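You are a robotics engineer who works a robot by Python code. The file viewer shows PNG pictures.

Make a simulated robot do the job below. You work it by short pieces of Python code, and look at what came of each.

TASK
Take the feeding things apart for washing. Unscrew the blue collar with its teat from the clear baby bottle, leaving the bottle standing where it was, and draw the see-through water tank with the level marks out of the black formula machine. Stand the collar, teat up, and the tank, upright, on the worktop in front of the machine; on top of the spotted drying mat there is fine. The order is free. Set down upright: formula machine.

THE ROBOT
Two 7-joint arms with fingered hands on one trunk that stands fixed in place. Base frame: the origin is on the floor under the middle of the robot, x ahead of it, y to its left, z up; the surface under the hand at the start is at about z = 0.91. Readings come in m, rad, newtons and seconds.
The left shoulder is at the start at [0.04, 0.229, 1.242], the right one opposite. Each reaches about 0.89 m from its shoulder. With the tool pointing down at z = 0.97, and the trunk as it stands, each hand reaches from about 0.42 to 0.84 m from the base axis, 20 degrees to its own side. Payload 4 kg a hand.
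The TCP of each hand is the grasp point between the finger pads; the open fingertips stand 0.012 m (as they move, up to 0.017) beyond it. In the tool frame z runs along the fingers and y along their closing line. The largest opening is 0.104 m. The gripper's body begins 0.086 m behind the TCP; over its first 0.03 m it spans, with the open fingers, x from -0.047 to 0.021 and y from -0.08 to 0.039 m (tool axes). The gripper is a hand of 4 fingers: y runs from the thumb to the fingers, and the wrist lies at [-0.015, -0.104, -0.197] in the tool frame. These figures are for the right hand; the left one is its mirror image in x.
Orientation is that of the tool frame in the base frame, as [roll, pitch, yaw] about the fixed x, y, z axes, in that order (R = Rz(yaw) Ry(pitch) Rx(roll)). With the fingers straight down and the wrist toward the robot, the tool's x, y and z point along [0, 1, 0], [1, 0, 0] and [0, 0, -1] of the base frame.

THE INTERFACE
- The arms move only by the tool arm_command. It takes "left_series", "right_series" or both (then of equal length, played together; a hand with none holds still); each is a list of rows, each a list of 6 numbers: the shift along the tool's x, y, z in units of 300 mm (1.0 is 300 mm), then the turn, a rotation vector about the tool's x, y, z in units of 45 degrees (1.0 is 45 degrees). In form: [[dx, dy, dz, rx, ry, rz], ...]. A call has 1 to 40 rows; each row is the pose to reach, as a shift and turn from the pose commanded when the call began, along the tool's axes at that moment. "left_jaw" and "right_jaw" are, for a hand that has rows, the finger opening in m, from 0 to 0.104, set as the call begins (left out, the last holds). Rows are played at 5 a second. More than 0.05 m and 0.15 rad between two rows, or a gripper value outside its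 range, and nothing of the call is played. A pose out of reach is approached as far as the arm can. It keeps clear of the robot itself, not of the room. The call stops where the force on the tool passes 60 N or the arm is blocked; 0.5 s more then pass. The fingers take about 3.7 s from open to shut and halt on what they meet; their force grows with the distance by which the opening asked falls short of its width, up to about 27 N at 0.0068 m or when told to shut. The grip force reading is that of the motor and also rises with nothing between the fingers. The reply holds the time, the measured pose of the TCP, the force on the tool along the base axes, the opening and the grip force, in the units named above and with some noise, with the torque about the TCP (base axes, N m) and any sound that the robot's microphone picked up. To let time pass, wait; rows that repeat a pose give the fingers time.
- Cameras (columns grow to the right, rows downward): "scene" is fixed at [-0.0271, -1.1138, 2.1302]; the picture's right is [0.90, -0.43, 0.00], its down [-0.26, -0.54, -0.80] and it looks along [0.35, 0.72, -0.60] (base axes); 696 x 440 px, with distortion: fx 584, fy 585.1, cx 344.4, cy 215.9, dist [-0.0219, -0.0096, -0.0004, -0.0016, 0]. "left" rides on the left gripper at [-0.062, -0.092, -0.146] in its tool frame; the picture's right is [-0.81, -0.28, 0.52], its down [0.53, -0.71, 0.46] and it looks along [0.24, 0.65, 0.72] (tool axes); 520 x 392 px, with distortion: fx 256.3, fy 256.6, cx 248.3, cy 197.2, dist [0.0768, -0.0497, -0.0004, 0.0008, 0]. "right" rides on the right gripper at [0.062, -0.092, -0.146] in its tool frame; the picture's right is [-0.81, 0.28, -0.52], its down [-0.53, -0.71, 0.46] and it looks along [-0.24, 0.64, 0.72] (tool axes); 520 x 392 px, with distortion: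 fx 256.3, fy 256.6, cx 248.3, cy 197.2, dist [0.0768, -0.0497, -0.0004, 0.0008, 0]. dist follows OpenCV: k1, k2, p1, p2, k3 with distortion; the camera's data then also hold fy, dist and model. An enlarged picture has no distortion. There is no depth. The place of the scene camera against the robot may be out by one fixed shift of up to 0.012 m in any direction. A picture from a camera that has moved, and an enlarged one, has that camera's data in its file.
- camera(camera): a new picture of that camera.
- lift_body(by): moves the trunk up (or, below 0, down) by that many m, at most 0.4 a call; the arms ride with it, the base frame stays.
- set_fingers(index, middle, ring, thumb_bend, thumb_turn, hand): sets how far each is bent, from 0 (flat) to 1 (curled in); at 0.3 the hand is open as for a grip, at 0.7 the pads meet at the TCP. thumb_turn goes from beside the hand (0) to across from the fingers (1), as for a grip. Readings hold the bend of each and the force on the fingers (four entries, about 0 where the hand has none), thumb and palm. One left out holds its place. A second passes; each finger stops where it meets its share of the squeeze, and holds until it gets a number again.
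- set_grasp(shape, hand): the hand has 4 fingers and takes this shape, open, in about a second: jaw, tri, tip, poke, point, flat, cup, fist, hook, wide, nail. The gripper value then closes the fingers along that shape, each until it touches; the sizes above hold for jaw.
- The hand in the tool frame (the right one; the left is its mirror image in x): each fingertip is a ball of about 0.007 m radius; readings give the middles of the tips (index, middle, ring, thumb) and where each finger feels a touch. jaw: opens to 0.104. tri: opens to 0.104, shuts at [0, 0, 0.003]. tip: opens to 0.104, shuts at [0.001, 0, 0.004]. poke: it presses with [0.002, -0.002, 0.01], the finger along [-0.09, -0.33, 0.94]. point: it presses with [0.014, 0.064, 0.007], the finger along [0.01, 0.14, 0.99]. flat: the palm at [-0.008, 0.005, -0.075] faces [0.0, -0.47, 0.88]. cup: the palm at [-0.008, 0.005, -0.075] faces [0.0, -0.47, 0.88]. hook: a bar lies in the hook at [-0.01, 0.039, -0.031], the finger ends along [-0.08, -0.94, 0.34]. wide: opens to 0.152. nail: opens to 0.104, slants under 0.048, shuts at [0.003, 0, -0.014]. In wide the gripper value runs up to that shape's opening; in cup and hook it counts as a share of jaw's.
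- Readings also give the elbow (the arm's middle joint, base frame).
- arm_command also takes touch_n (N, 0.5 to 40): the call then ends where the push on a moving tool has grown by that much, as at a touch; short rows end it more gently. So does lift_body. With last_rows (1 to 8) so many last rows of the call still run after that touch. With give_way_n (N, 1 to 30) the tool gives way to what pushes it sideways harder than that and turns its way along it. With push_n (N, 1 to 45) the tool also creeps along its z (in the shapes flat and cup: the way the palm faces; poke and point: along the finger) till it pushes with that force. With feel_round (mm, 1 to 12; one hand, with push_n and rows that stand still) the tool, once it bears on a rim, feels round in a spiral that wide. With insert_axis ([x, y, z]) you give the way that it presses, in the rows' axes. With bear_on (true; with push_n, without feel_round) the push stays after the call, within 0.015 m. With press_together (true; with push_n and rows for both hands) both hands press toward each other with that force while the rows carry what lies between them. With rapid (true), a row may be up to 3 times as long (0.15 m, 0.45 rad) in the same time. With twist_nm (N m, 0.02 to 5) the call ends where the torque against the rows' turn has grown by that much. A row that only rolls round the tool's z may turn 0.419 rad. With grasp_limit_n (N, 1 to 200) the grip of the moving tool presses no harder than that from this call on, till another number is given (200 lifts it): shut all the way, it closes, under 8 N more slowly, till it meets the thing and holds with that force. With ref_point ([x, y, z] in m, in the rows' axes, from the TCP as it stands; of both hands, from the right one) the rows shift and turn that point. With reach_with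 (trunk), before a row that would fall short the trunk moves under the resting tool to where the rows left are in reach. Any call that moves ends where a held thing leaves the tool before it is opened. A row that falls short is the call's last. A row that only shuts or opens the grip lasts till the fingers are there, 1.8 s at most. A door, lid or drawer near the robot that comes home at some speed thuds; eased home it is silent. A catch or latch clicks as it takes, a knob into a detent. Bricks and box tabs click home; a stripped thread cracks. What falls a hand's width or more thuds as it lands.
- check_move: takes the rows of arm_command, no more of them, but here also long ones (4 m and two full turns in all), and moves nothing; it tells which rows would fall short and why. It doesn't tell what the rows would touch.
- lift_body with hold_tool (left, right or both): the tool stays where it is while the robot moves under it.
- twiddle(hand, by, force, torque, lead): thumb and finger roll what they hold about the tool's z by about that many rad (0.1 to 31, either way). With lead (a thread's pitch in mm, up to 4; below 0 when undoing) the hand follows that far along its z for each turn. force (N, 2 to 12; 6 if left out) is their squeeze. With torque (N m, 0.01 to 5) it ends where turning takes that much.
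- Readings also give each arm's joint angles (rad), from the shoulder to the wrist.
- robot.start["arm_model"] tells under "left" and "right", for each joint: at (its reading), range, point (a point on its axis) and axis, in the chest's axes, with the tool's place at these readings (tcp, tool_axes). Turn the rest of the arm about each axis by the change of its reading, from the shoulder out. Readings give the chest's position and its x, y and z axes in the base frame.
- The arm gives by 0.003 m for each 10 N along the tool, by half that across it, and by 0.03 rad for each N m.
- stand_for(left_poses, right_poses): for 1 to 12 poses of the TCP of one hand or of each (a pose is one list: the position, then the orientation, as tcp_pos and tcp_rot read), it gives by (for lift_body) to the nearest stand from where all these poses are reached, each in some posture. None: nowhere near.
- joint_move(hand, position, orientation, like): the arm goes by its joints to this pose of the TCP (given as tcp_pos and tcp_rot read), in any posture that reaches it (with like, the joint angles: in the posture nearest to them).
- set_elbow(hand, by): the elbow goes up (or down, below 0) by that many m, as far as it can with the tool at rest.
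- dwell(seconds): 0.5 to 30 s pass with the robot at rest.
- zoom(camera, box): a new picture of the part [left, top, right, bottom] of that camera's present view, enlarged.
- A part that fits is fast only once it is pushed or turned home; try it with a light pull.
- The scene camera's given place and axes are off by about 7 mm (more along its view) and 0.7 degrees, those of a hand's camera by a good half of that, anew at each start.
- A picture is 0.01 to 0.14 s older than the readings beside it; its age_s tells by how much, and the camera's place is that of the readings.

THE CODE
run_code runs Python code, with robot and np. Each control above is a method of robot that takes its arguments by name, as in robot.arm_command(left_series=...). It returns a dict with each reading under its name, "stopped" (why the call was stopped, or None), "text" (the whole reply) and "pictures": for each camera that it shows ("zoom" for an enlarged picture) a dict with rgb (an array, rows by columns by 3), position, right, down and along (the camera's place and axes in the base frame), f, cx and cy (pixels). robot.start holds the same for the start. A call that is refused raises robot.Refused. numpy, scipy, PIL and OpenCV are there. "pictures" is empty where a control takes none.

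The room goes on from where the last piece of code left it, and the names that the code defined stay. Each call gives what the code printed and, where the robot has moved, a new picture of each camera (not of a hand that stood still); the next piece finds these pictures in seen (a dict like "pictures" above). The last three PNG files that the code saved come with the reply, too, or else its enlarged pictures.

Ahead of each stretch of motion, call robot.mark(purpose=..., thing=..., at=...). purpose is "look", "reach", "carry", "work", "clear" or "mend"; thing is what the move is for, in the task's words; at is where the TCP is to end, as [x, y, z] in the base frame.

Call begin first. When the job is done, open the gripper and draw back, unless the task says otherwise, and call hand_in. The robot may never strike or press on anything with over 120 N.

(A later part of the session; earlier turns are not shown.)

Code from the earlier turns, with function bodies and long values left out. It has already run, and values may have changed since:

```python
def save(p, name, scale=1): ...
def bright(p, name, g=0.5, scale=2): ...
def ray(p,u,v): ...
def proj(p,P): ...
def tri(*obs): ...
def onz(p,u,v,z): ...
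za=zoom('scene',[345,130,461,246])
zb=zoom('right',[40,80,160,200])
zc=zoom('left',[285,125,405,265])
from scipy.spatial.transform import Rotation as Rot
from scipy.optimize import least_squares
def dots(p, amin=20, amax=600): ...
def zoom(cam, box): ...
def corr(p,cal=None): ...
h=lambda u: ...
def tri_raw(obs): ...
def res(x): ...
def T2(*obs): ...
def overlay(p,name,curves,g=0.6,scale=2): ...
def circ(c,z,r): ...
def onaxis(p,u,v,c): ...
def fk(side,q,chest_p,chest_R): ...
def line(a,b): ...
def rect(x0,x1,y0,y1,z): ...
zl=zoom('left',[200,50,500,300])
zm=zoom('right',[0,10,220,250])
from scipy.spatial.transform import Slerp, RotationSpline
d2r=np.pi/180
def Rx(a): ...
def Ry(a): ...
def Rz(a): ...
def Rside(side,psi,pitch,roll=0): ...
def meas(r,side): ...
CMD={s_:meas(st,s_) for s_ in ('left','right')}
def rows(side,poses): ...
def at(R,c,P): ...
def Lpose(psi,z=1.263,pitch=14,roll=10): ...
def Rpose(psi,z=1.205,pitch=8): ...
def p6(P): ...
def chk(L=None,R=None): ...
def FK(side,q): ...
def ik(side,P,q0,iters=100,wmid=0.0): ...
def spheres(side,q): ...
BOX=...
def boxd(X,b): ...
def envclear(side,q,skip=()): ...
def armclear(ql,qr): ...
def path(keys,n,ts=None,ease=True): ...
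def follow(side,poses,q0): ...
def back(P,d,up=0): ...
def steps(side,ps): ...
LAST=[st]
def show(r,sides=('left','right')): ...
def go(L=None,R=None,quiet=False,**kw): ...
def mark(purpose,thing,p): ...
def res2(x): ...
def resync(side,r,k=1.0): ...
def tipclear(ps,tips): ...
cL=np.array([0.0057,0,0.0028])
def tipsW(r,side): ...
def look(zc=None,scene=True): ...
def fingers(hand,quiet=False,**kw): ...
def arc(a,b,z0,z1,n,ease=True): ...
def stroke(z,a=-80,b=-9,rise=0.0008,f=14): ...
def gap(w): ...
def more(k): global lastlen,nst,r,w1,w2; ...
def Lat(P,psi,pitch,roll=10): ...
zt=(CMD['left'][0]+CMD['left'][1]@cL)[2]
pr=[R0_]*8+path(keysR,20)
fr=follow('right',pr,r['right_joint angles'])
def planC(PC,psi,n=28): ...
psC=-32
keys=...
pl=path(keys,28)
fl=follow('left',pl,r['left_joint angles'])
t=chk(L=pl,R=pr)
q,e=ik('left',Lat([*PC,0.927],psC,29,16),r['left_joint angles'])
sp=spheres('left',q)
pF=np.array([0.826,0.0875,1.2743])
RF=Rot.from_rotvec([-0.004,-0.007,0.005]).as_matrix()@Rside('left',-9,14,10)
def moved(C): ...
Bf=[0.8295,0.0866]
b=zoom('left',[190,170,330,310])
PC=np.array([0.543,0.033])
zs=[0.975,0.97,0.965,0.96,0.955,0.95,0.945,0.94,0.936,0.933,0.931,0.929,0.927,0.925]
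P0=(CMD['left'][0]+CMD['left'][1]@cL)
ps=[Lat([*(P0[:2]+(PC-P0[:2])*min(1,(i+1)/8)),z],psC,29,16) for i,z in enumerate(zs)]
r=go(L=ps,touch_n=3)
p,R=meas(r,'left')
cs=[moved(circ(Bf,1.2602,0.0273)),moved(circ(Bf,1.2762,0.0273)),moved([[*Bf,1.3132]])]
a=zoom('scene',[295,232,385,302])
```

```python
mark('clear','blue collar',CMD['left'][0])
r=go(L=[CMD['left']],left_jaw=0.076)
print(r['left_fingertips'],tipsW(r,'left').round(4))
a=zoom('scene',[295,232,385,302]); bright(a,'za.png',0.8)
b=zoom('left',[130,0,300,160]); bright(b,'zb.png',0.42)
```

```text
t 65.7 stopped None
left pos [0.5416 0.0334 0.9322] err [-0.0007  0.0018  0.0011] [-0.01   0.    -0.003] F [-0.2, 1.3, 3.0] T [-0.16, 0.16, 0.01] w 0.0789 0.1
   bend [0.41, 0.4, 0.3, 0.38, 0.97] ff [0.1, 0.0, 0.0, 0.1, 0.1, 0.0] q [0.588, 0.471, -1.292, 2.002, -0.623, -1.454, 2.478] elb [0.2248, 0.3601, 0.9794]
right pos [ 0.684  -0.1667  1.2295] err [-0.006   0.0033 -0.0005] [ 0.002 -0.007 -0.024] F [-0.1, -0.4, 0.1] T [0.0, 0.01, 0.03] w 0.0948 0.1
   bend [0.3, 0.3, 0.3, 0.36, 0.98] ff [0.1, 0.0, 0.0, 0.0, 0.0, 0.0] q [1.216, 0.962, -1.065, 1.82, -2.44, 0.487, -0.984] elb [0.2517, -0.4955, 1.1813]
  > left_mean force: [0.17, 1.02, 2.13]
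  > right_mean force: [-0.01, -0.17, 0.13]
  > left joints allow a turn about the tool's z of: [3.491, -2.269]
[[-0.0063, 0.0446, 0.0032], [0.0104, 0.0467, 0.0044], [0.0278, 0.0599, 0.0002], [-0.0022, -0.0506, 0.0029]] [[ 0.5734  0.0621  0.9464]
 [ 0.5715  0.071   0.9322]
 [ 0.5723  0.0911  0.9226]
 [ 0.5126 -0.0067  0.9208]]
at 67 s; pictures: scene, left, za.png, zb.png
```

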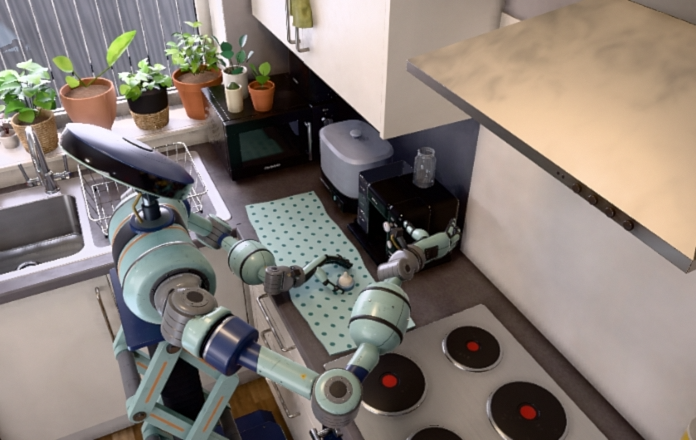

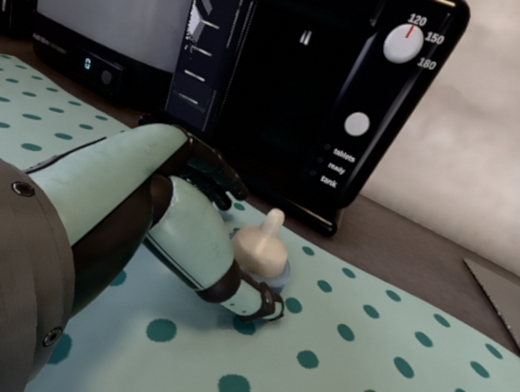

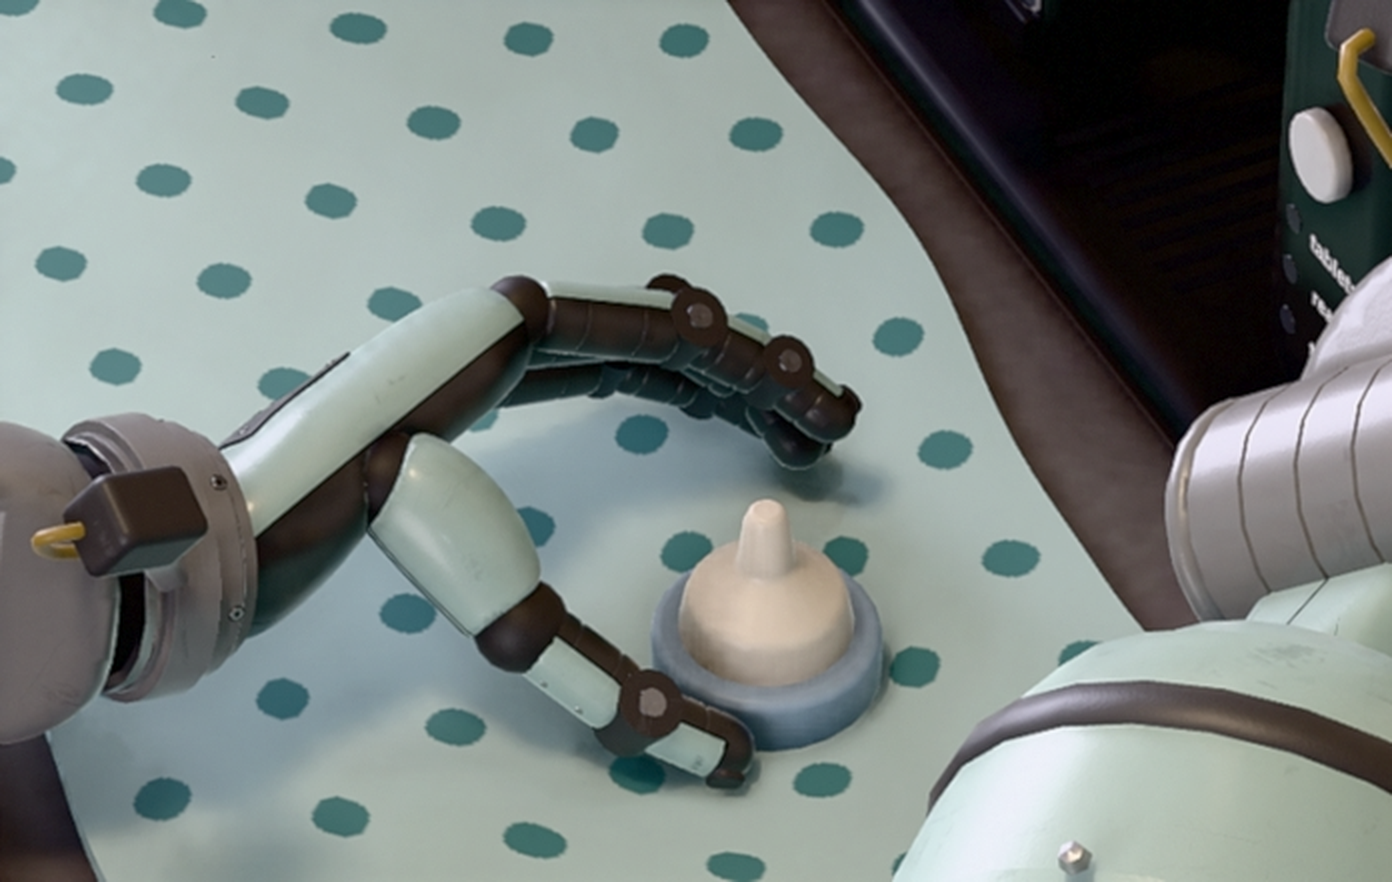

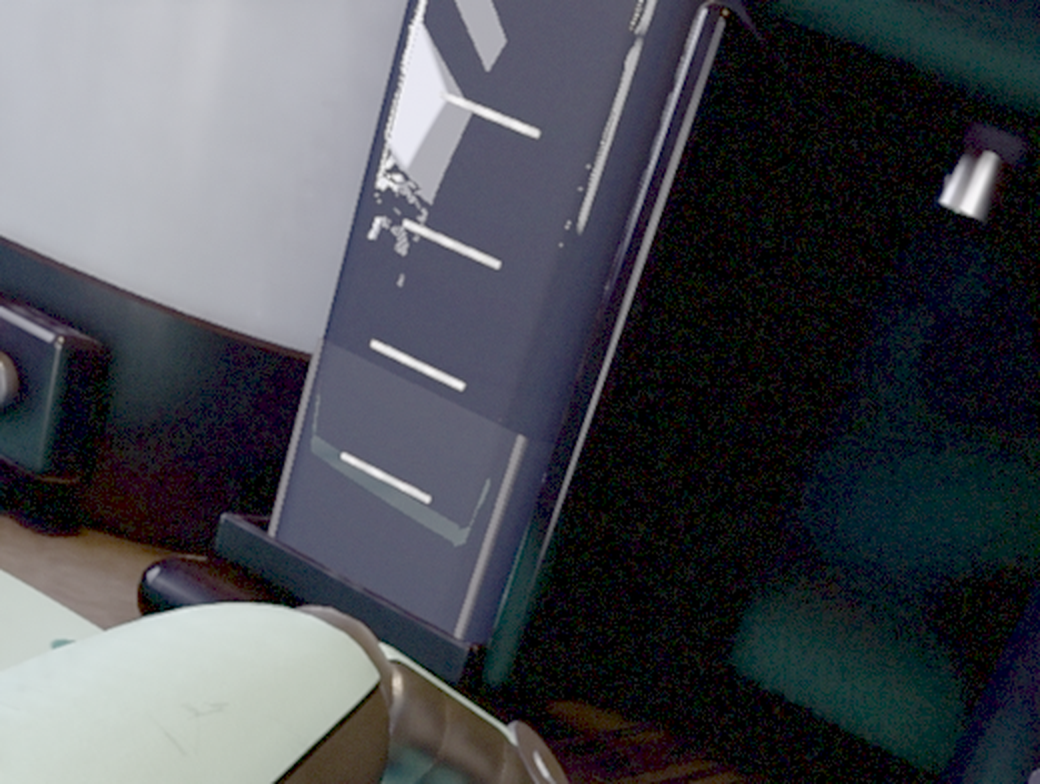

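```python
obs=[(za,u,v) for u,v in [(330,264),(450,250),(560,222),(620,188),(220,228),(130,150),(68,60)]]+[(zm,u,v) for u,v in [(200,311),(280,292),(340,262),(375,220),(100,285),(2,235)]]+[(zl,u,v) for u,v in [(265,385),(310,398),(345,450),(362,510),(345,560),(280,620),(200,670)]]
def rs(x):
    out=[]
    for p,u,v in obs:
        o,d=ray(corr(p),h(u),h(v)); X=o+d*(x[5]-o[2])/d[2]
        out.append(((abs((X[0]-x[0])/x[2])**x[4]+abs((X[1]-x[1])/x[3])**x[4])**(1/x[4])-1)*0.11)
    return np.r_[out,(x[0]-0.784),(x[1]-0.4485)]
f=least_squares(rs,[0.784,0.448,0.105,0.125,4,1.12]); print(f.x.round(4),np.abs(f.fun).max().round(4))
print('marks',T2((b,342,456),(za,365,653),(zb,274,610),(zc,586,607)),T2((b,430,499),(za,398,693),(zb,354,655),(zc,654,571)))
o,d=ray(corr(b),h(222),h(515)); print('socket top',(o+d*(0.689-o[0])/d[0]).round(4))
o,d=ray(corr(b),h(213),h(552)); print('socket bottom',(o+d*(0.689-o[0])/d[0]).round(4))
cs=[rect(0.695,0.865,0.1845,0.2595,1.131),rect(0.698,0.862,0.1875,0.2565,1.131)]
overlay(zb,'za.png',cs,g=0.5); overlay(zc,'zb.png',cs,g=0.45)
# finger joints of the left hand in the tool frame, from the last scene zoom (index plane x=-0.01)
p,R=meas(r,'left')
for n,u,v,xx in [('MCP',520,300,-0.012),('PIP',700,315,-0.018),('midPIP',668,295,0.003),('DIP',790,360,-0.015),('thIP',650,705,-0.011),('thMCP',520,628,-0.003),('thenar',460,520,-0.005)]:
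    o,d=ray(corr(a),h(u),h(v)); o=R.T@(o-p); d=R.T@d; print(n,(o+d*(xx-o[0])/d[0]).round(3))
```

```text
[0.7856 0.4493 0.1032 0.144  3.3293 1.1199] 0.0057
marks (array([0.6943, 0.2366, 0.9728]), [0.0016, 0.0005, 0.0005, 0.0007]) (array([0.6943, 0.206 , 0.9728]), [0.0017, 0.0002, 0.0004, 0.0012])
socket top [0.689  0.2646 0.9437]
socket bottom [0.689  0.2648 0.9327]
MCP [-0.012  0.031 -0.079]
PIP [-0.018  0.046 -0.037]
midPIP [ 0.003  0.062 -0.04 ]
DIP [-0.015  0.048 -0.011]
thIP [-0.011 -0.053 -0.019]
thMCP [-0.003 -0.045 -0.052]
thenar [-0.005 -0.027 -0.074]
at 67 s; pictures: za.png, zb.png
```

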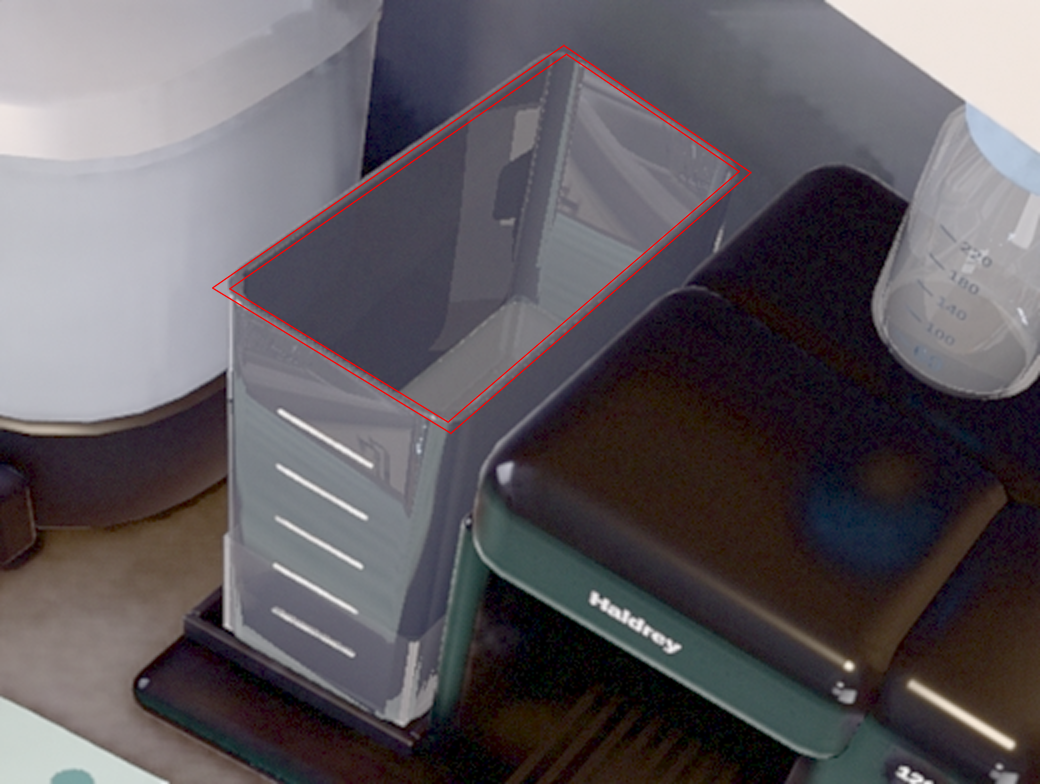

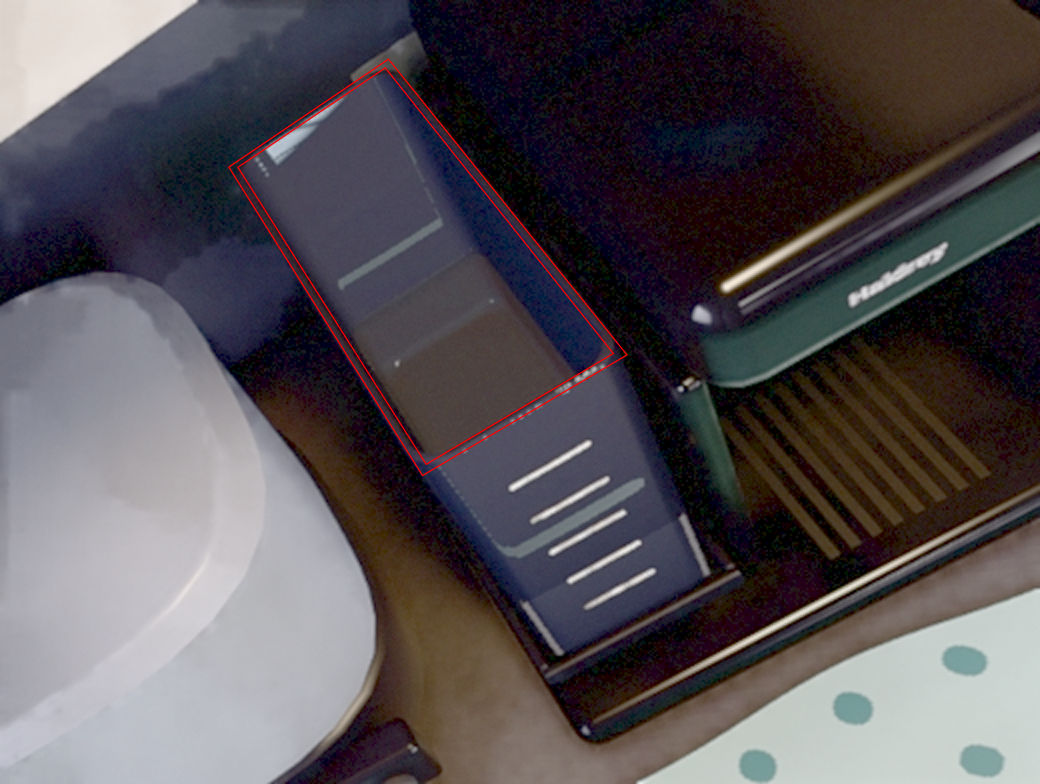

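```python
BOX['ster']=([0.68,0.305,0.9],[0.89,0.6,1.138]); BOX['tank']=([0.695,0.1845,0.9],[0.865,0.2595,1.132])
def Rflip(phi,lean=0,yaw=0):
    c,s_=np.cos(phi*d2r),np.sin(phi*d2r)
    return Rz(yaw)@Rx(-lean)@np.array([[s_,0,c],[0,-1,0],[c,0,-s_]]).T
cT=np.array([0,0,0.003]); PHI=56
Tg=at(Rflip(PHI),cT,[0.78,0.258,1.10]); Tpre=back(Tg,0.068); Tpre=(Tpre[0]+[0,-0.003,0],Tpre[1])
L0=CMD['left']
print('total turn',Rot.from_matrix(L0[1].T@Tg[1]).magnitude(), Rot.from_matrix(Tg[1]@L0[1].T).as_rotvec())
sl=Slerp([0,1],Rot.from_matrix([L0[1],Tg[1]]))
keys=[L0,(L0[0]+[-0.003,0.0,0.06],L0[1]),(np.array([0.55,0.13,1.10]),sl(0.42).as_matrix()),(np.array([0.63,0.235,1.16]),sl(0.85).as_matrix()),Tpre]
pl=path(keys,32,ts=[0,0.12,0.45,0.78,1])
print(steps('left',pl))
fl=follow('left',pl+path([Tpre,Tg],4),r['left_joint angles'])
for (a_,ea),P in zip(fl,pl+path([Tpre,Tg],4)): print(P[0].round(3),a_.round(2),round(ea,3),envclear('left',a_),envclear('left',a_,skip=('tank','ster','mach','top')),FK('left',a_)[2][3].round(2),armclear(a_,r['right_joint angles'])[0])
print(chk(L=pl+path([Tpre,Tg],4)))
```

```text
total turn 2.5017518362075166 [ 1.8732283  -0.44806418 -1.59656396]
(0.02043213557888105, 0.1682602660803643)
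[0.542 0.032 0.938] [ 0.59  0.46 -1.29  2.01 -0.62 -1.47  2.46] 0.0 (0.002, 'th3', 'top') (0.019, 'elbow', 'sinktop') [0.24 0.36 0.98] 0.302
[0.541 0.032 0.947] [ 0.6   0.46 -1.28  2.03 -0.61 -1.49  2.44] 0.0 (0.011, 'th3', 'top') (0.02, 'elbow', 'sinktop') [0.24 0.36 0.98] 0.297
[0.541 0.032 0.957] [ 0.61  0.46 -1.28  2.06 -0.59 -1.51  2.42] 0.0 (0.021, 'th3', 'top') (0.022, 'elbow', 'sinktop') [0.25 0.36 0.98] 0.292
[0.54  0.032 0.969] [ 0.62  0.46 -1.27  2.08 -0.58 -1.53  2.39] 0.0 (0.024, 'elbow', 'sinktop') (0.024, 'elbow', 'sinktop') [0.25 0.36 0.98] 0.287
[0.539 0.032 0.981] [ 0.64  0.46 -1.25  2.11 -0.56 -1.55  2.37] 0.0 (0.026, 'elbow', 'sinktop') (0.026, 'elbow', 'sinktop') [0.25 0.36 0.99] 0.281
[0.539 0.032 0.993] [ 0.65  0.46 -1.24  2.13 -0.54 -1.57  2.34] 0.0 (0.028, 'elbow', 'sinktop') (0.028, 'elbow', 'sinktop') [0.26 0.36 0.99] 0.276
[0.539 0.034 1.006] [ 0.67  0.47 -1.23  2.16 -0.51 -1.57  2.31] 0.0 (0.03, 'elbow', 'sinktop') (0.03, 'elbow', 'sinktop') [0.26 0.36 1.  ] 0.274
[0.54  0.039 1.019] [ 0.7   0.51 -1.23  2.2  -0.48 -1.56  2.26] 0.0 (0.032, 'elbow', 'sinktop') (0.032, 'elbow', 'sinktop') [0.26 0.37 1.  ] 0.275
[0.541 0.048 1.031] [ 0.74  0.57 -1.23  2.24 -0.43 -1.52  2.2 ] 0.0 (0.039, 'elbow', 'sinktop') (0.039, 'elbow', 'sinktop') [0.27 0.39 1.02] 0.268
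[0.542 0.059 1.044] [ 0.79  0.65 -1.24  2.28 -0.37 -1.45  2.12] 0.0 (0.055, 'elbow', 'sinktop') (0.055, 'elbow', 'sinktop') [0.27 0.41 1.04] 0.262
[0.543 0.073 1.057] [ 0.85  0.75 -1.24  2.32 -0.3  -1.34  2.03] 0.0 (0.04, 'elbow', 'rack') (0.04, 'elbow', 'rack') [0.27 0.44 1.07] 0.258
[0.544 0.088 1.069] [ 0.91  0.85 -1.25  2.34 -0.22 -1.2   1.93] 0.0 (0.023, 'elbow', 'rack') (0.023, 'elbow', 'rack') [0.26 0.47 1.1 ] 0.256
[0.546 0.104 1.081] [ 0.99  0.96 -1.27  2.35 -0.12 -1.05  1.81] 0.0 (0.024, 'elbow', 'rack') (0.024, 'elbow', 'rack') [0.25 0.49 1.13] 0.255
[0.548 0.119 1.092] [ 1.08  1.05 -1.29  2.34 -0.02 -0.89  1.68] 0.0 (0.04, 'elbow', 'rack') (0.04, 'elbow', 'rack') [0.23 0.51 1.15] 0.256
[0.551 0.133 1.102] [ 1.17  1.11 -1.33  2.32  0.1  -0.76  1.53] 0.0 (0.045, 'tipR', 'mach') (0.059, 'elbow', 'rack') [0.22 0.52 1.18] 0.258
[0.555 0.147 1.112] [ 1.28  1.16 -1.39  2.28  0.25 -0.62  1.34] 0.0 (0.04, 'tipR', 'mach') (0.08, 'elbow', 'rack') [0.22 0.53 1.2 ] 0.261
[0.562 0.162 1.122] [ 1.44  1.2  -1.49  2.22  0.47 -0.49  1.07] 0.0 (0.035, 'tipR', 'mach') (0.102, 'elbow', 'rack') [0.21 0.54 1.22] 0.266
[0.57  0.177 1.132] [ 1.64  1.21 -1.66  2.14  0.78 -0.38  0.72] 0.0 (0.031, 'tipR', 'mach') (0.128, 'elbow', 'rack') [0.21 0.54 1.25] 0.272
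[0.581 0.193 1.141] [ 1.87  1.2  -1.87  2.06  1.21 -0.31  0.24] 0.0 (0.029, 'tipR', 'mach') (0.157, 'elbow', 'rack') [0.21 0.54 1.28] 0.28
[0.592 0.206 1.149] [ 1.96  1.17 -1.93  1.97  1.66 -0.33 -0.29] 0.0 (0.028, 'tipR', 'mach') (0.156, 'knR', 'cab') [0.21 0.53 1.29] 0.287
[0.604 0.218 1.155] [ 1.92  1.15 -1.86  1.88  1.89 -0.44 -0.62] 0.0 (0.029, 'tipR', 'mach') (0.14, 'wristB', 'cab') [0.22 0.53 1.29] 0.295
[0.617 0.228 1.159] [ 1.89  1.11 -1.8   1.79  2.   -0.54 -0.82] 0.0 (0.025, 'tipI', 'mach') (0.12, 'wristB', 'cab') [0.23 0.53 1.29] 0.302
[0.629 0.234 1.16 ] [ 1.87  1.08 -1.77  1.71  2.06 -0.62 -0.96] 0.0 (0.018, 'tipI', 'mach') (0.104, 'wristB', 'cab') [0.24 0.52 1.29] 0.307
[0.641 0.239 1.16 ] [ 1.86  1.04 -1.74  1.64  2.1  -0.68 -1.07] 0.0 (0.011, 'tipI', 'mach') (0.09, 'wristB', 'cab') [0.25 0.51 1.29] 0.312
[0.655 0.243 1.16 ] [ 1.84  1.   -1.73  1.56  2.12 -0.74 -1.17] 0.0 (0.008, 'tipI', 'mach') (0.076, 'wristB', 'cab') [0.26 0.5  1.29] 0.316
[0.67  0.247 1.16 ] [ 1.83  0.95 -1.71  1.47  2.14 -0.79 -1.25] 0.0 (0.01, 'tipI', 'mach') (0.062, 'wristA', 'cab') [0.28 0.49 1.29] 0.321
[0.684 0.25  1.16 ] [ 1.82  0.9  -1.7   1.39  2.16 -0.84 -1.33] 0.0 (0.006, 'th3', 'ster') (0.048, 'wristA', 'cab') [0.29 0.48 1.29] 0.326
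[0.698 0.252 1.16 ] [ 1.81  0.86 -1.68  1.3   2.18 -0.89 -1.4 ] 0.0 (0.007, 'th3', 'ster') (0.036, 'wristA', 'cab') [0.3  0.47 1.29] 0.331
[0.711 0.254 1.159] [ 1.8   0.81 -1.67  1.22  2.19 -0.92 -1.46] 0.0 (0.008, 'th3', 'ster') (0.028, 'wristA', 'cab') [0.31 0.46 1.29] 0.335
[0.723 0.254 1.159] [ 1.79  0.77 -1.67  1.14  2.2  -0.96 -1.51] 0.0 (0.009, 'th3', 'ster') (0.023, 'wristA', 'cab') [0.32 0.45 1.29] 0.338
[0.733 0.255 1.159] [ 1.78  0.73 -1.66  1.08  2.2  -0.98 -1.56] 0.0 (0.01, 'th3', 'ster') (0.021, 'wristA', 'cab') [0.33 0.44 1.29] 0.341
[0.74  0.255 1.159] [ 1.77  0.7  -1.65  1.02  2.21 -1.01 -1.59] 0.0 (0.01, 'th3', 'ster') (0.02, 'wristA', 'cab') [0.34 0.43 1.29] 0.344
[0.747 0.256 1.148] [ 1.75  0.68 -1.65  0.98  2.22 -1.   -1.62] 0.0 (-0.0, 'th3', 'ster') (0.03, 'wristA', 'cab') [0.34 0.42 1.29] 0.349
[0.759 0.256 1.131] [ 1.71  0.64 -1.64  0.9   2.23 -1.01 -1.68] 0.0 (-0.009, 'th3', 'ster') (0.047, 'wristA', 'cab') [0.35 0.41 1.28] 0.358
[0.771 0.257 1.113] [ 1.67  0.59 -1.62  0.8   2.25 -1.02 -1.74] 0.0 (-0.012, 'th2', 'ster') (0.064, 'wristA', 'cab') [0.36 0.4  1.27] 0.365
[0.778 0.258 1.102] [ 1.65  0.56 -1.61  0.73  2.26 -1.03 -1.78] 0.0 (-0.012, 'th2', 'ster') (0.073, 'bulb', 'cab') [0.36 0.39 1.26] 0.369
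every row is in reach
left fingertips at the last pose, as now bent (base frame): [[0.776, 0.214, 1.095], [0.79, 0.213, 1.105], [0.802, 0.214, 1.117], [0.781, 0.304, 1.099]]
at 69 s; pictures: scene
```

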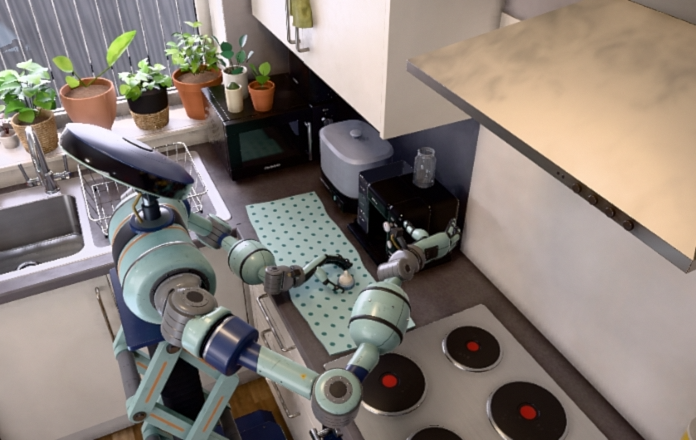

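```python
L0=CMD['left']
L1=(L0[0]+np.array([-0.004,-0.003,0.065]),L0[1])
up=[(L0[0]+(L1[0]-L0[0])*t,L0[1]) for t in (0.12,0.35,0.66,1.0)]
keys=[L1,(np.array([0.55,0.09,1.12]),sl(0.33).as_matrix()),(np.array([0.625,0.225,1.163]),sl(0.82).as_matrix()),Tpre]
pl=path(keys,28)
sv=CMD['left']; CMD['left']=L1; print(steps('left',pl)); CMD['left']=sv
fl=follow('left',up+pl,r['left_joint angles'])
print(min(envclear('left',a_,skip=('tank','ster','mach','top','cab')) for a_,_ in fl[4:]))
t=chk(L=up+pl+path([Tpre,Tg],4)); print(t[:50])
if t.startswith('every'):
    mark('clear','blue collar',L1[0]); r=go(L=up,quiet=True)
    if r['stopped'] is None:
        mark('reach','water tank',Tpre[0]); r=go(L=pl,left_jaw=0.026,grasp_limit_n=200)
    print(r['left_fingertips'],tipsW(r,'left').round(4))
    TK=[rect(0.695,0.865,0.1845,0.2595,1.132)]
    a=zoom('scene',[300,110,450,240]); overlay(a,'za.png',TK+[[x] for x in tipsW(r,'left')],g=0.65)
    b=zoom('left',[120,80,420,392]); overlay(b,'zb.png',TK+[[x] for x in tipsW(r,'left')],g=0.5)
```

```text
(0.019111941776087223, 0.13804570480033593)
(0.03, 'elbow', 'sinktop')
every row is in reach
left fingertips at the last 
t 78.2 stopped None
left pos [0.7398 0.2565 1.1571] err [-0.0005  0.0015 -0.0018] [-0.003  0.005 -0.009] F [0.1, -0.1, -0.7] T [-0.02, 0.02, 0.02] w 0.0269 0.1
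   bend [0.6, 0.6, 0.6, 0.6, 1.0] ff [0.0, 0.0, 0.0, 0.0, 0.0, 0.1] q [1.758, 0.702, -1.613, 1.005, 2.194, -1.035, -1.595] elb [0.3139, 0.4271, 1.295]
right pos [ 0.6844 -0.1666  1.2296] err [-0.0056  0.0034 -0.0004] [ 0.002 -0.007 -0.024] F [0.1, -0.5, 0.6] T [-0.02, 0.01, -0.01] w 0.0948 0.0
   bend [0.3, 0.3, 0.3, 0.36, 0.98] ff [0.0, 0.0, 0.1, 0.1, 0.0, 0.0] q [1.22, 0.962, -1.065, 1.82, -2.436, 0.489, -0.984] elb [0.2534, -0.4944, 1.1818]
  > left joints allow a turn about the tool's z of: [0.524, -0.698]
[[-0.0061, 0.0205, 0.0041], [0.0108, 0.0208, 0.004], [0.0286, 0.02, -0.0001], [-0.0002, -0.0208, 0.0035]] [[0.7368 0.236  1.1504]
 [0.7508 0.2356 1.1598]
 [0.7634 0.2363 1.1731]
 [0.7418 0.2773 1.154 ]]
at 79 s; pictures: scene, left, za.png, zb.png
```

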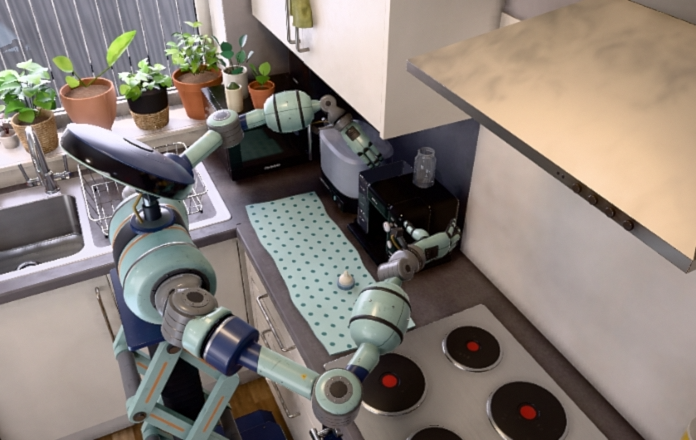

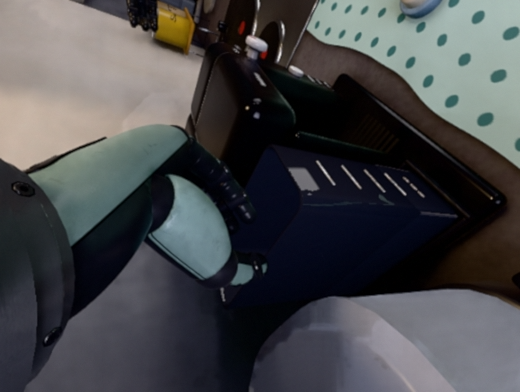

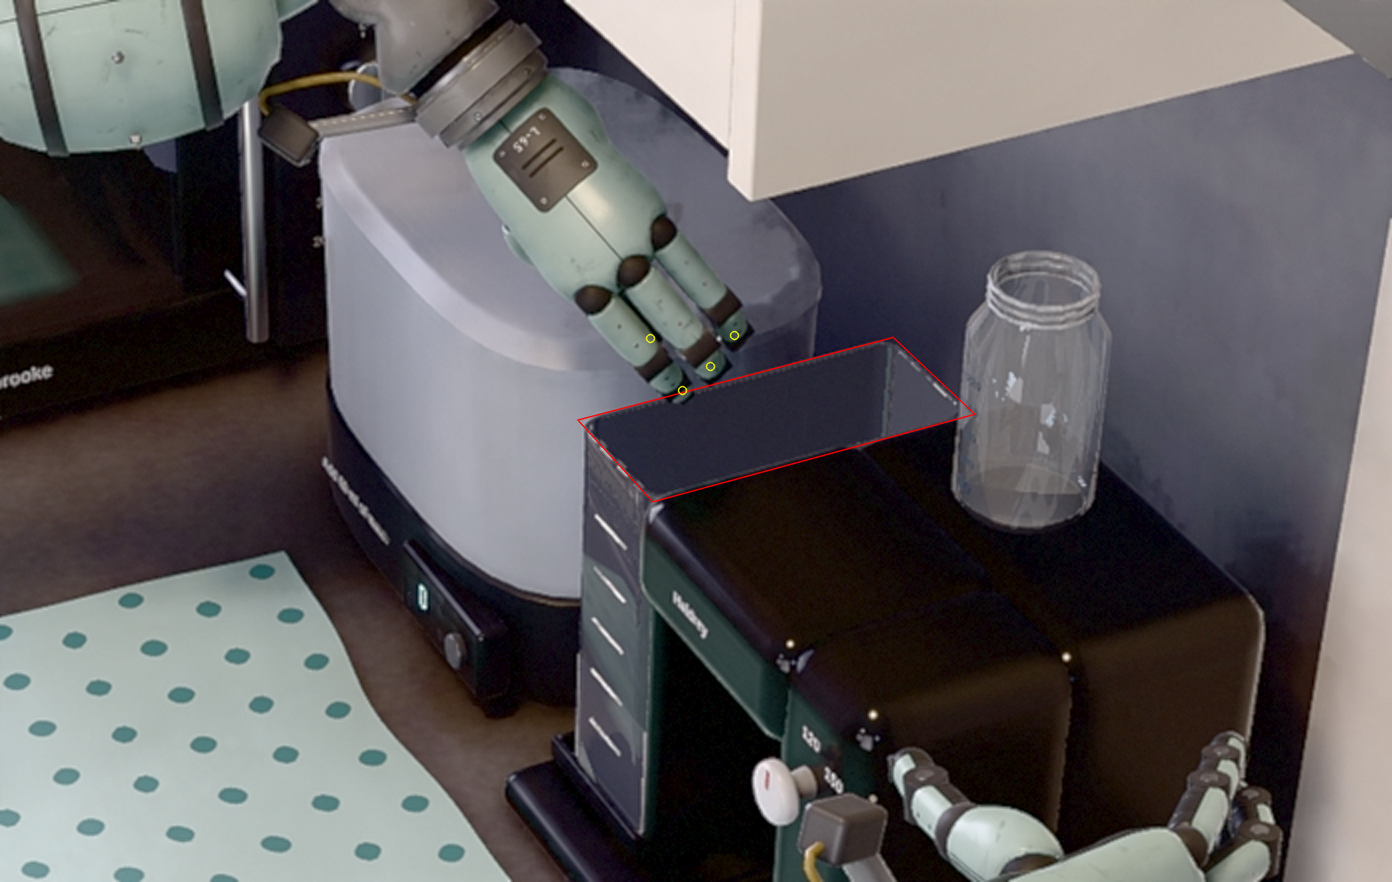

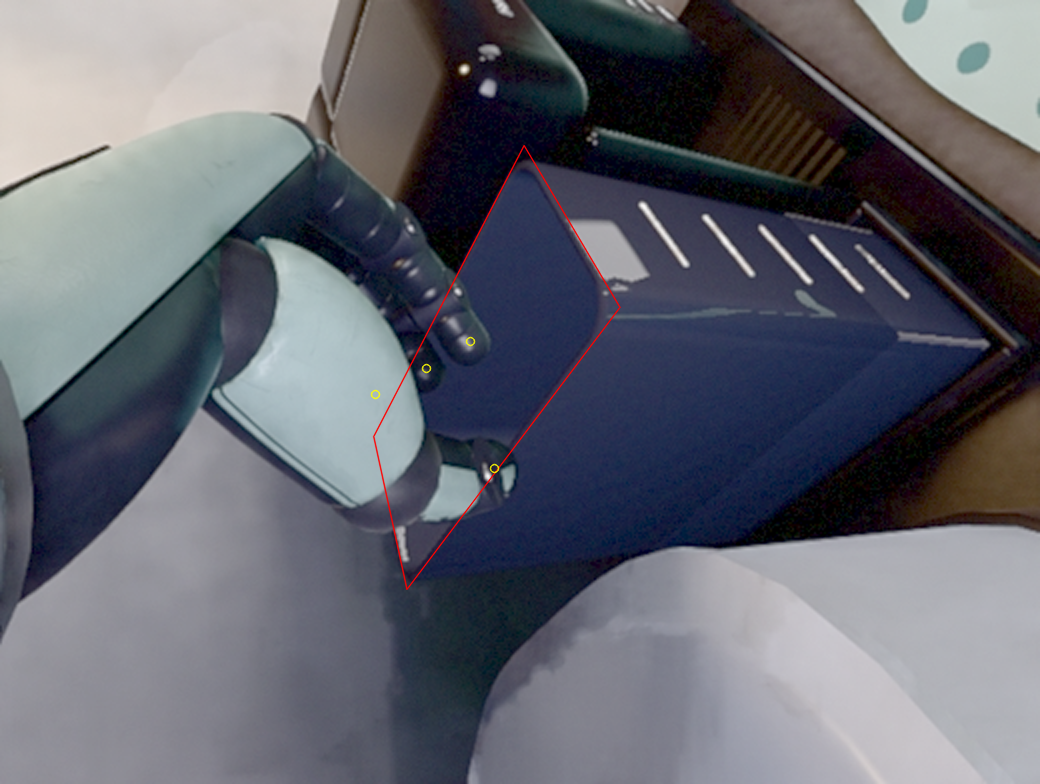

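```python
resync('left',r,0.5)
Tg=at(Rflip(PHI),cT,[0.779,0.2572,1.099])
Tm=(Tg[0]*0.75+CMD['left'][0]*0.25+np.array([0,-0.002,0]),Tg[1])
ps=path([CMD['left'],Tm,Tg],10,ease=False)
mark('reach','water tank',Tg[0])
r=go(L=ps,touch_n=4); print(tipsW(r,'left').round(4))
if r['stopped'] is None and max(r['left_finger forces'])<0.8 and abs(r['left_tcp_pos'][1]-0.258)<0.003:
    r=go(L=[CMD['left']],left_jaw=0.0); print(r['left_fingertips'],tipsW(r,'left').round(4))
def lookT(extra=None):
    r=LAST[0]; cs=(TK if extra is None else extra)+[[x] for x in tipsW(r,'left')]
    a=zoom('scene',[290,110,450,250]); overlay(a,'za.png',cs,g=0.65)
    b=zoom('left',[150,20,520,392]); overlay(b,'zb.png',cs,g=0.5)
    return a,b
TK=[rect(0.695,0.865,0.1845,0.2595,1.132),rect(0.695,0.865,0.1845,0.2595,0.932)]
a,b=lookT()
```

```text
t 83.2 stopped None
left pos [0.7778 0.2584 1.1007] err [ 0.0005  0.0012 -0.0008] [0.004 0.001 0.001] F [0.1, -0.1, 0.4] T [-0.01, -0.02, 0.06] w 0.0269 0.1
   bend [0.6, 0.6, 0.6, 0.6, 1.0] ff [0.0, 0.0, 0.0, 0.0, 0.1, 0.0] q [1.634, 0.557, -1.552, 0.726, 2.203, -1.049, -1.763] elb [0.3459, 0.3841, 1.2562]
right pos [ 0.6844 -0.1668  1.2294] err [-0.0056  0.0032 -0.0006] [ 0.002 -0.007 -0.024] F [-0.4, -0.3, -0.7] T [0.05, -0.01, 0.01] w 0.0948 0.2
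   bend [0.3, 0.3, 0.3, 0.36, 0.98] ff [0.0, 0.1, 0.1, 0.0, 0.1, 0.0] q [1.22, 0.962, -1.065, 1.82, -2.436, 0.489, -0.984] elb [0.2534, -0.4944, 1.1818]
  > left joints allow a turn about the tool's z of: [0.0, -0.698]
[[0.775  0.2379 1.0938]
 [0.789  0.2376 1.1033]
 [0.8015 0.2384 1.1167]
 [0.7796 0.2792 1.0978]]
t 85.0 stopped None
left pos [0.7775 0.2581 1.1011] err [ 0.0002  0.0009 -0.0004] [0.004 0.001 0.001] F [0.1, -1.3, 1.0] T [-0.04, -0.01, -0.04] w 0.0 28.1
   bend [0.7, 0.71, 0.71, 0.69, 1.0] ff [9.7, 3.6, 0.7, 0.1, 12.0, 0.1] q [1.634, 0.559, -1.552, 0.728, 2.203, -1.049, -1.763] elb [0.3459, 0.3841, 1.2562]
right pos [ 0.6842 -0.1671  1.2294] err [-0.0058  0.0029 -0.0006] [ 0.002 -0.007 -0.024] F [0.2, -0.2, -0.1] T [0.0, -0.01, 0.03] w 0.0948 0.1
   bend [0.3, 0.3, 0.3, 0.36, 0.98] ff [0.1, 0.1, 0.0, 0.1, 0.0, 0.1] q [1.22, 0.962, -1.065, 1.82, -2.436, 0.489, -0.984] elb [0.2534, -0.4944, 1.1818]
  > left_mean force: [-0.02, -0.58, 0.23]
  > left_touch: [[-0.0072, 0.0008, 0.004], [0.012, 0.0008, 0.0038], [0.0265, -0.0007, 0.0004], [-0.0004, -0.0027, 0.0016]]
  > right_mean force: [0.04, -0.13, -0.02]
  > left joints allow a turn about the tool's z of: [0.0, -0.698]
[[-0.0073, 0.0036, 0.0045], [0.0108, 0.0053, 0.0044], [0.027, 0.0047, -0.0006], [-0.001, -0.0091, 0.0022]] [[0.774  0.2545 1.0933]
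 [0.7889 0.2528 1.1035]
 [0.7996 0.2534 1.1166]
 [0.7779 0.2672 1.0988]]
at 86 s; pictures: scene, left, za.png, zb.png
```

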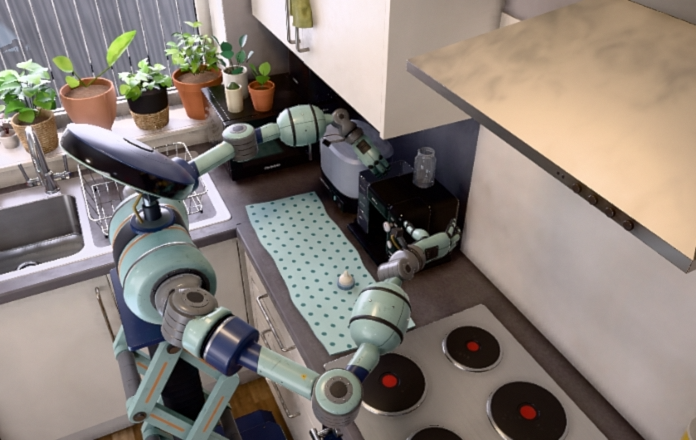

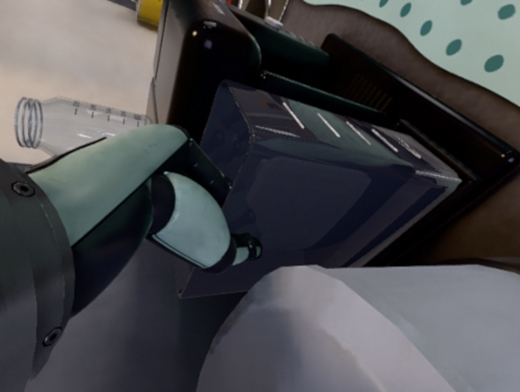

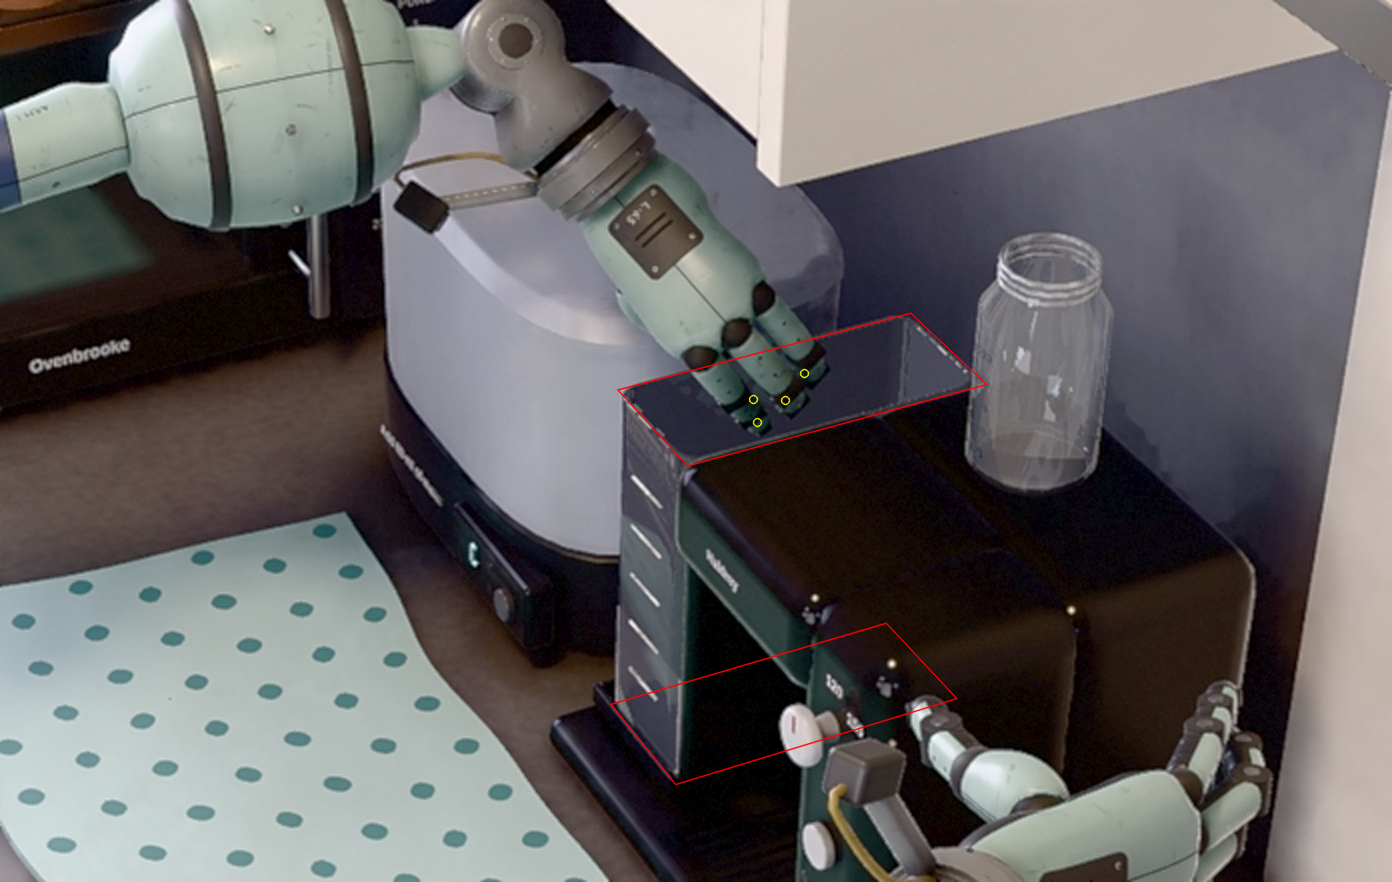

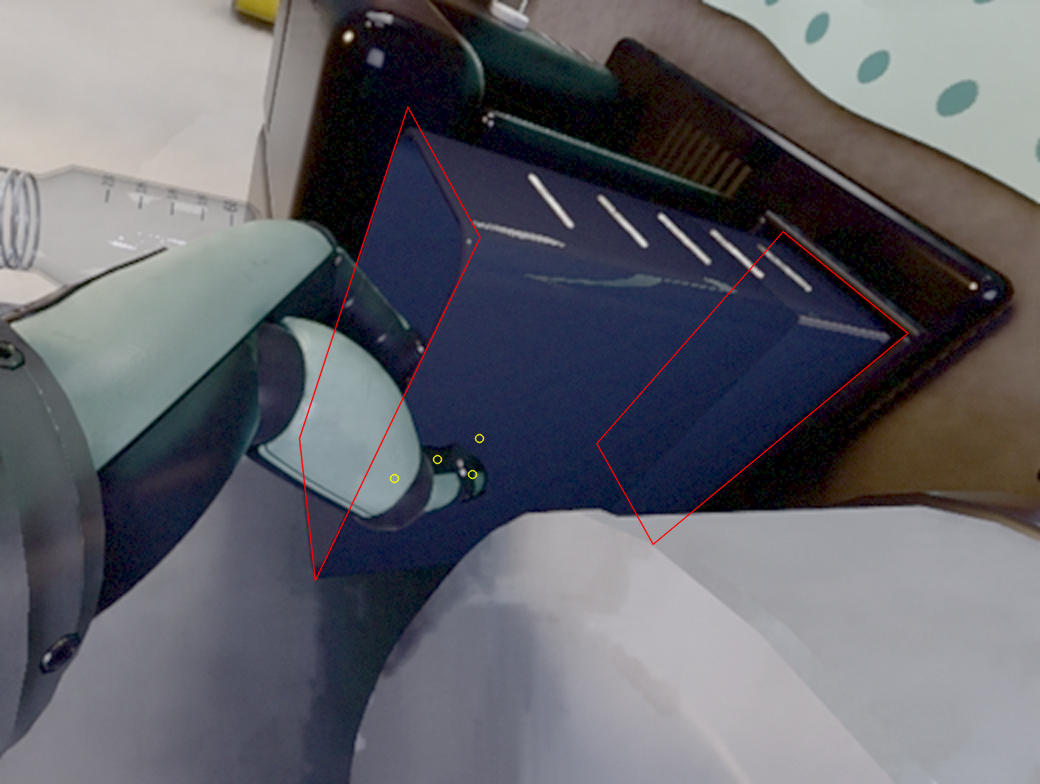

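```python
G0=meas(r,'left'); T0=CMD['left']
def Tup(dz,dx=0,dy=0): return (T0[0]+np.array([dx,dy,dz]),T0[1])
ps=[Tup(z) for z in (0.002,0.0045,0.0075,0.010)]
mark('work','water tank',ps[-1][0])
r=go(L=ps); print(r['left_fingertips'],tipsW(r,'left').round(4))
def held():
    p,R=meas(LAST[0],'left'); return [(C-G0[0])@G0[1]@R.T+p for C in TK]
a,b=lookT(held())
```

```text
t 87.4 stopped None
left pos [0.7791 0.2576 1.1116] err [0.0018 0.0004 0.0001] [ 0.001  0.002 -0.006] F [-0.5, -0.8, -7.3] T [-0.01, 0.03, -0.07] w 0.0 27.4
   bend [0.7, 0.71, 0.71, 0.69, 1.0] ff [14.5, 6.9, 2.8, 0.0, 22.4, 0.0] q [1.646, 0.553, -1.541, 0.716, 2.199, -1.073, -1.761] elb [0.347, 0.3837, 1.2672]
right pos [ 0.6847 -0.1661  1.2287] err [-0.0053  0.0039 -0.0013] [ 0.    -0.006 -0.024] F [0.0, 0.5, 1.1] T [-0.04, 0.05, -0.02] w 0.0948 0.0
   bend [0.3, 0.3, 0.3, 0.36, 0.98] ff [0.0, 0.0, 0.0, 0.0, 0.0, 0.1] q [1.22, 0.962, -1.065, 1.822, -2.436, 0.489, -0.984] elb [0.2534, -0.4944, 1.1818]
  > left_touch: [[-0.0062, -0.0002, 0.0034], [0.0093, -0.0008, 0.0045], [0.0272, -0.0004, -0.0012], [-0.0001, -0.0033, 0.0031]]
  > left joints allow a turn about the tool's z of: [0.0, -0.698]
[[-0.0059, 0.0041, 0.0035], [0.0099, 0.0053, 0.004], [0.0279, 0.0054, -0.0005], [-0.0005, -0.0079, 0.0014]] [[0.7761 0.2535 1.1054]
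 [0.7895 0.2522 1.1138]
 [0.802  0.252  1.1276]
 [0.7795 0.2655 1.1102]]
at 88 s; pictures: scene, left, za.png, zb.png
```

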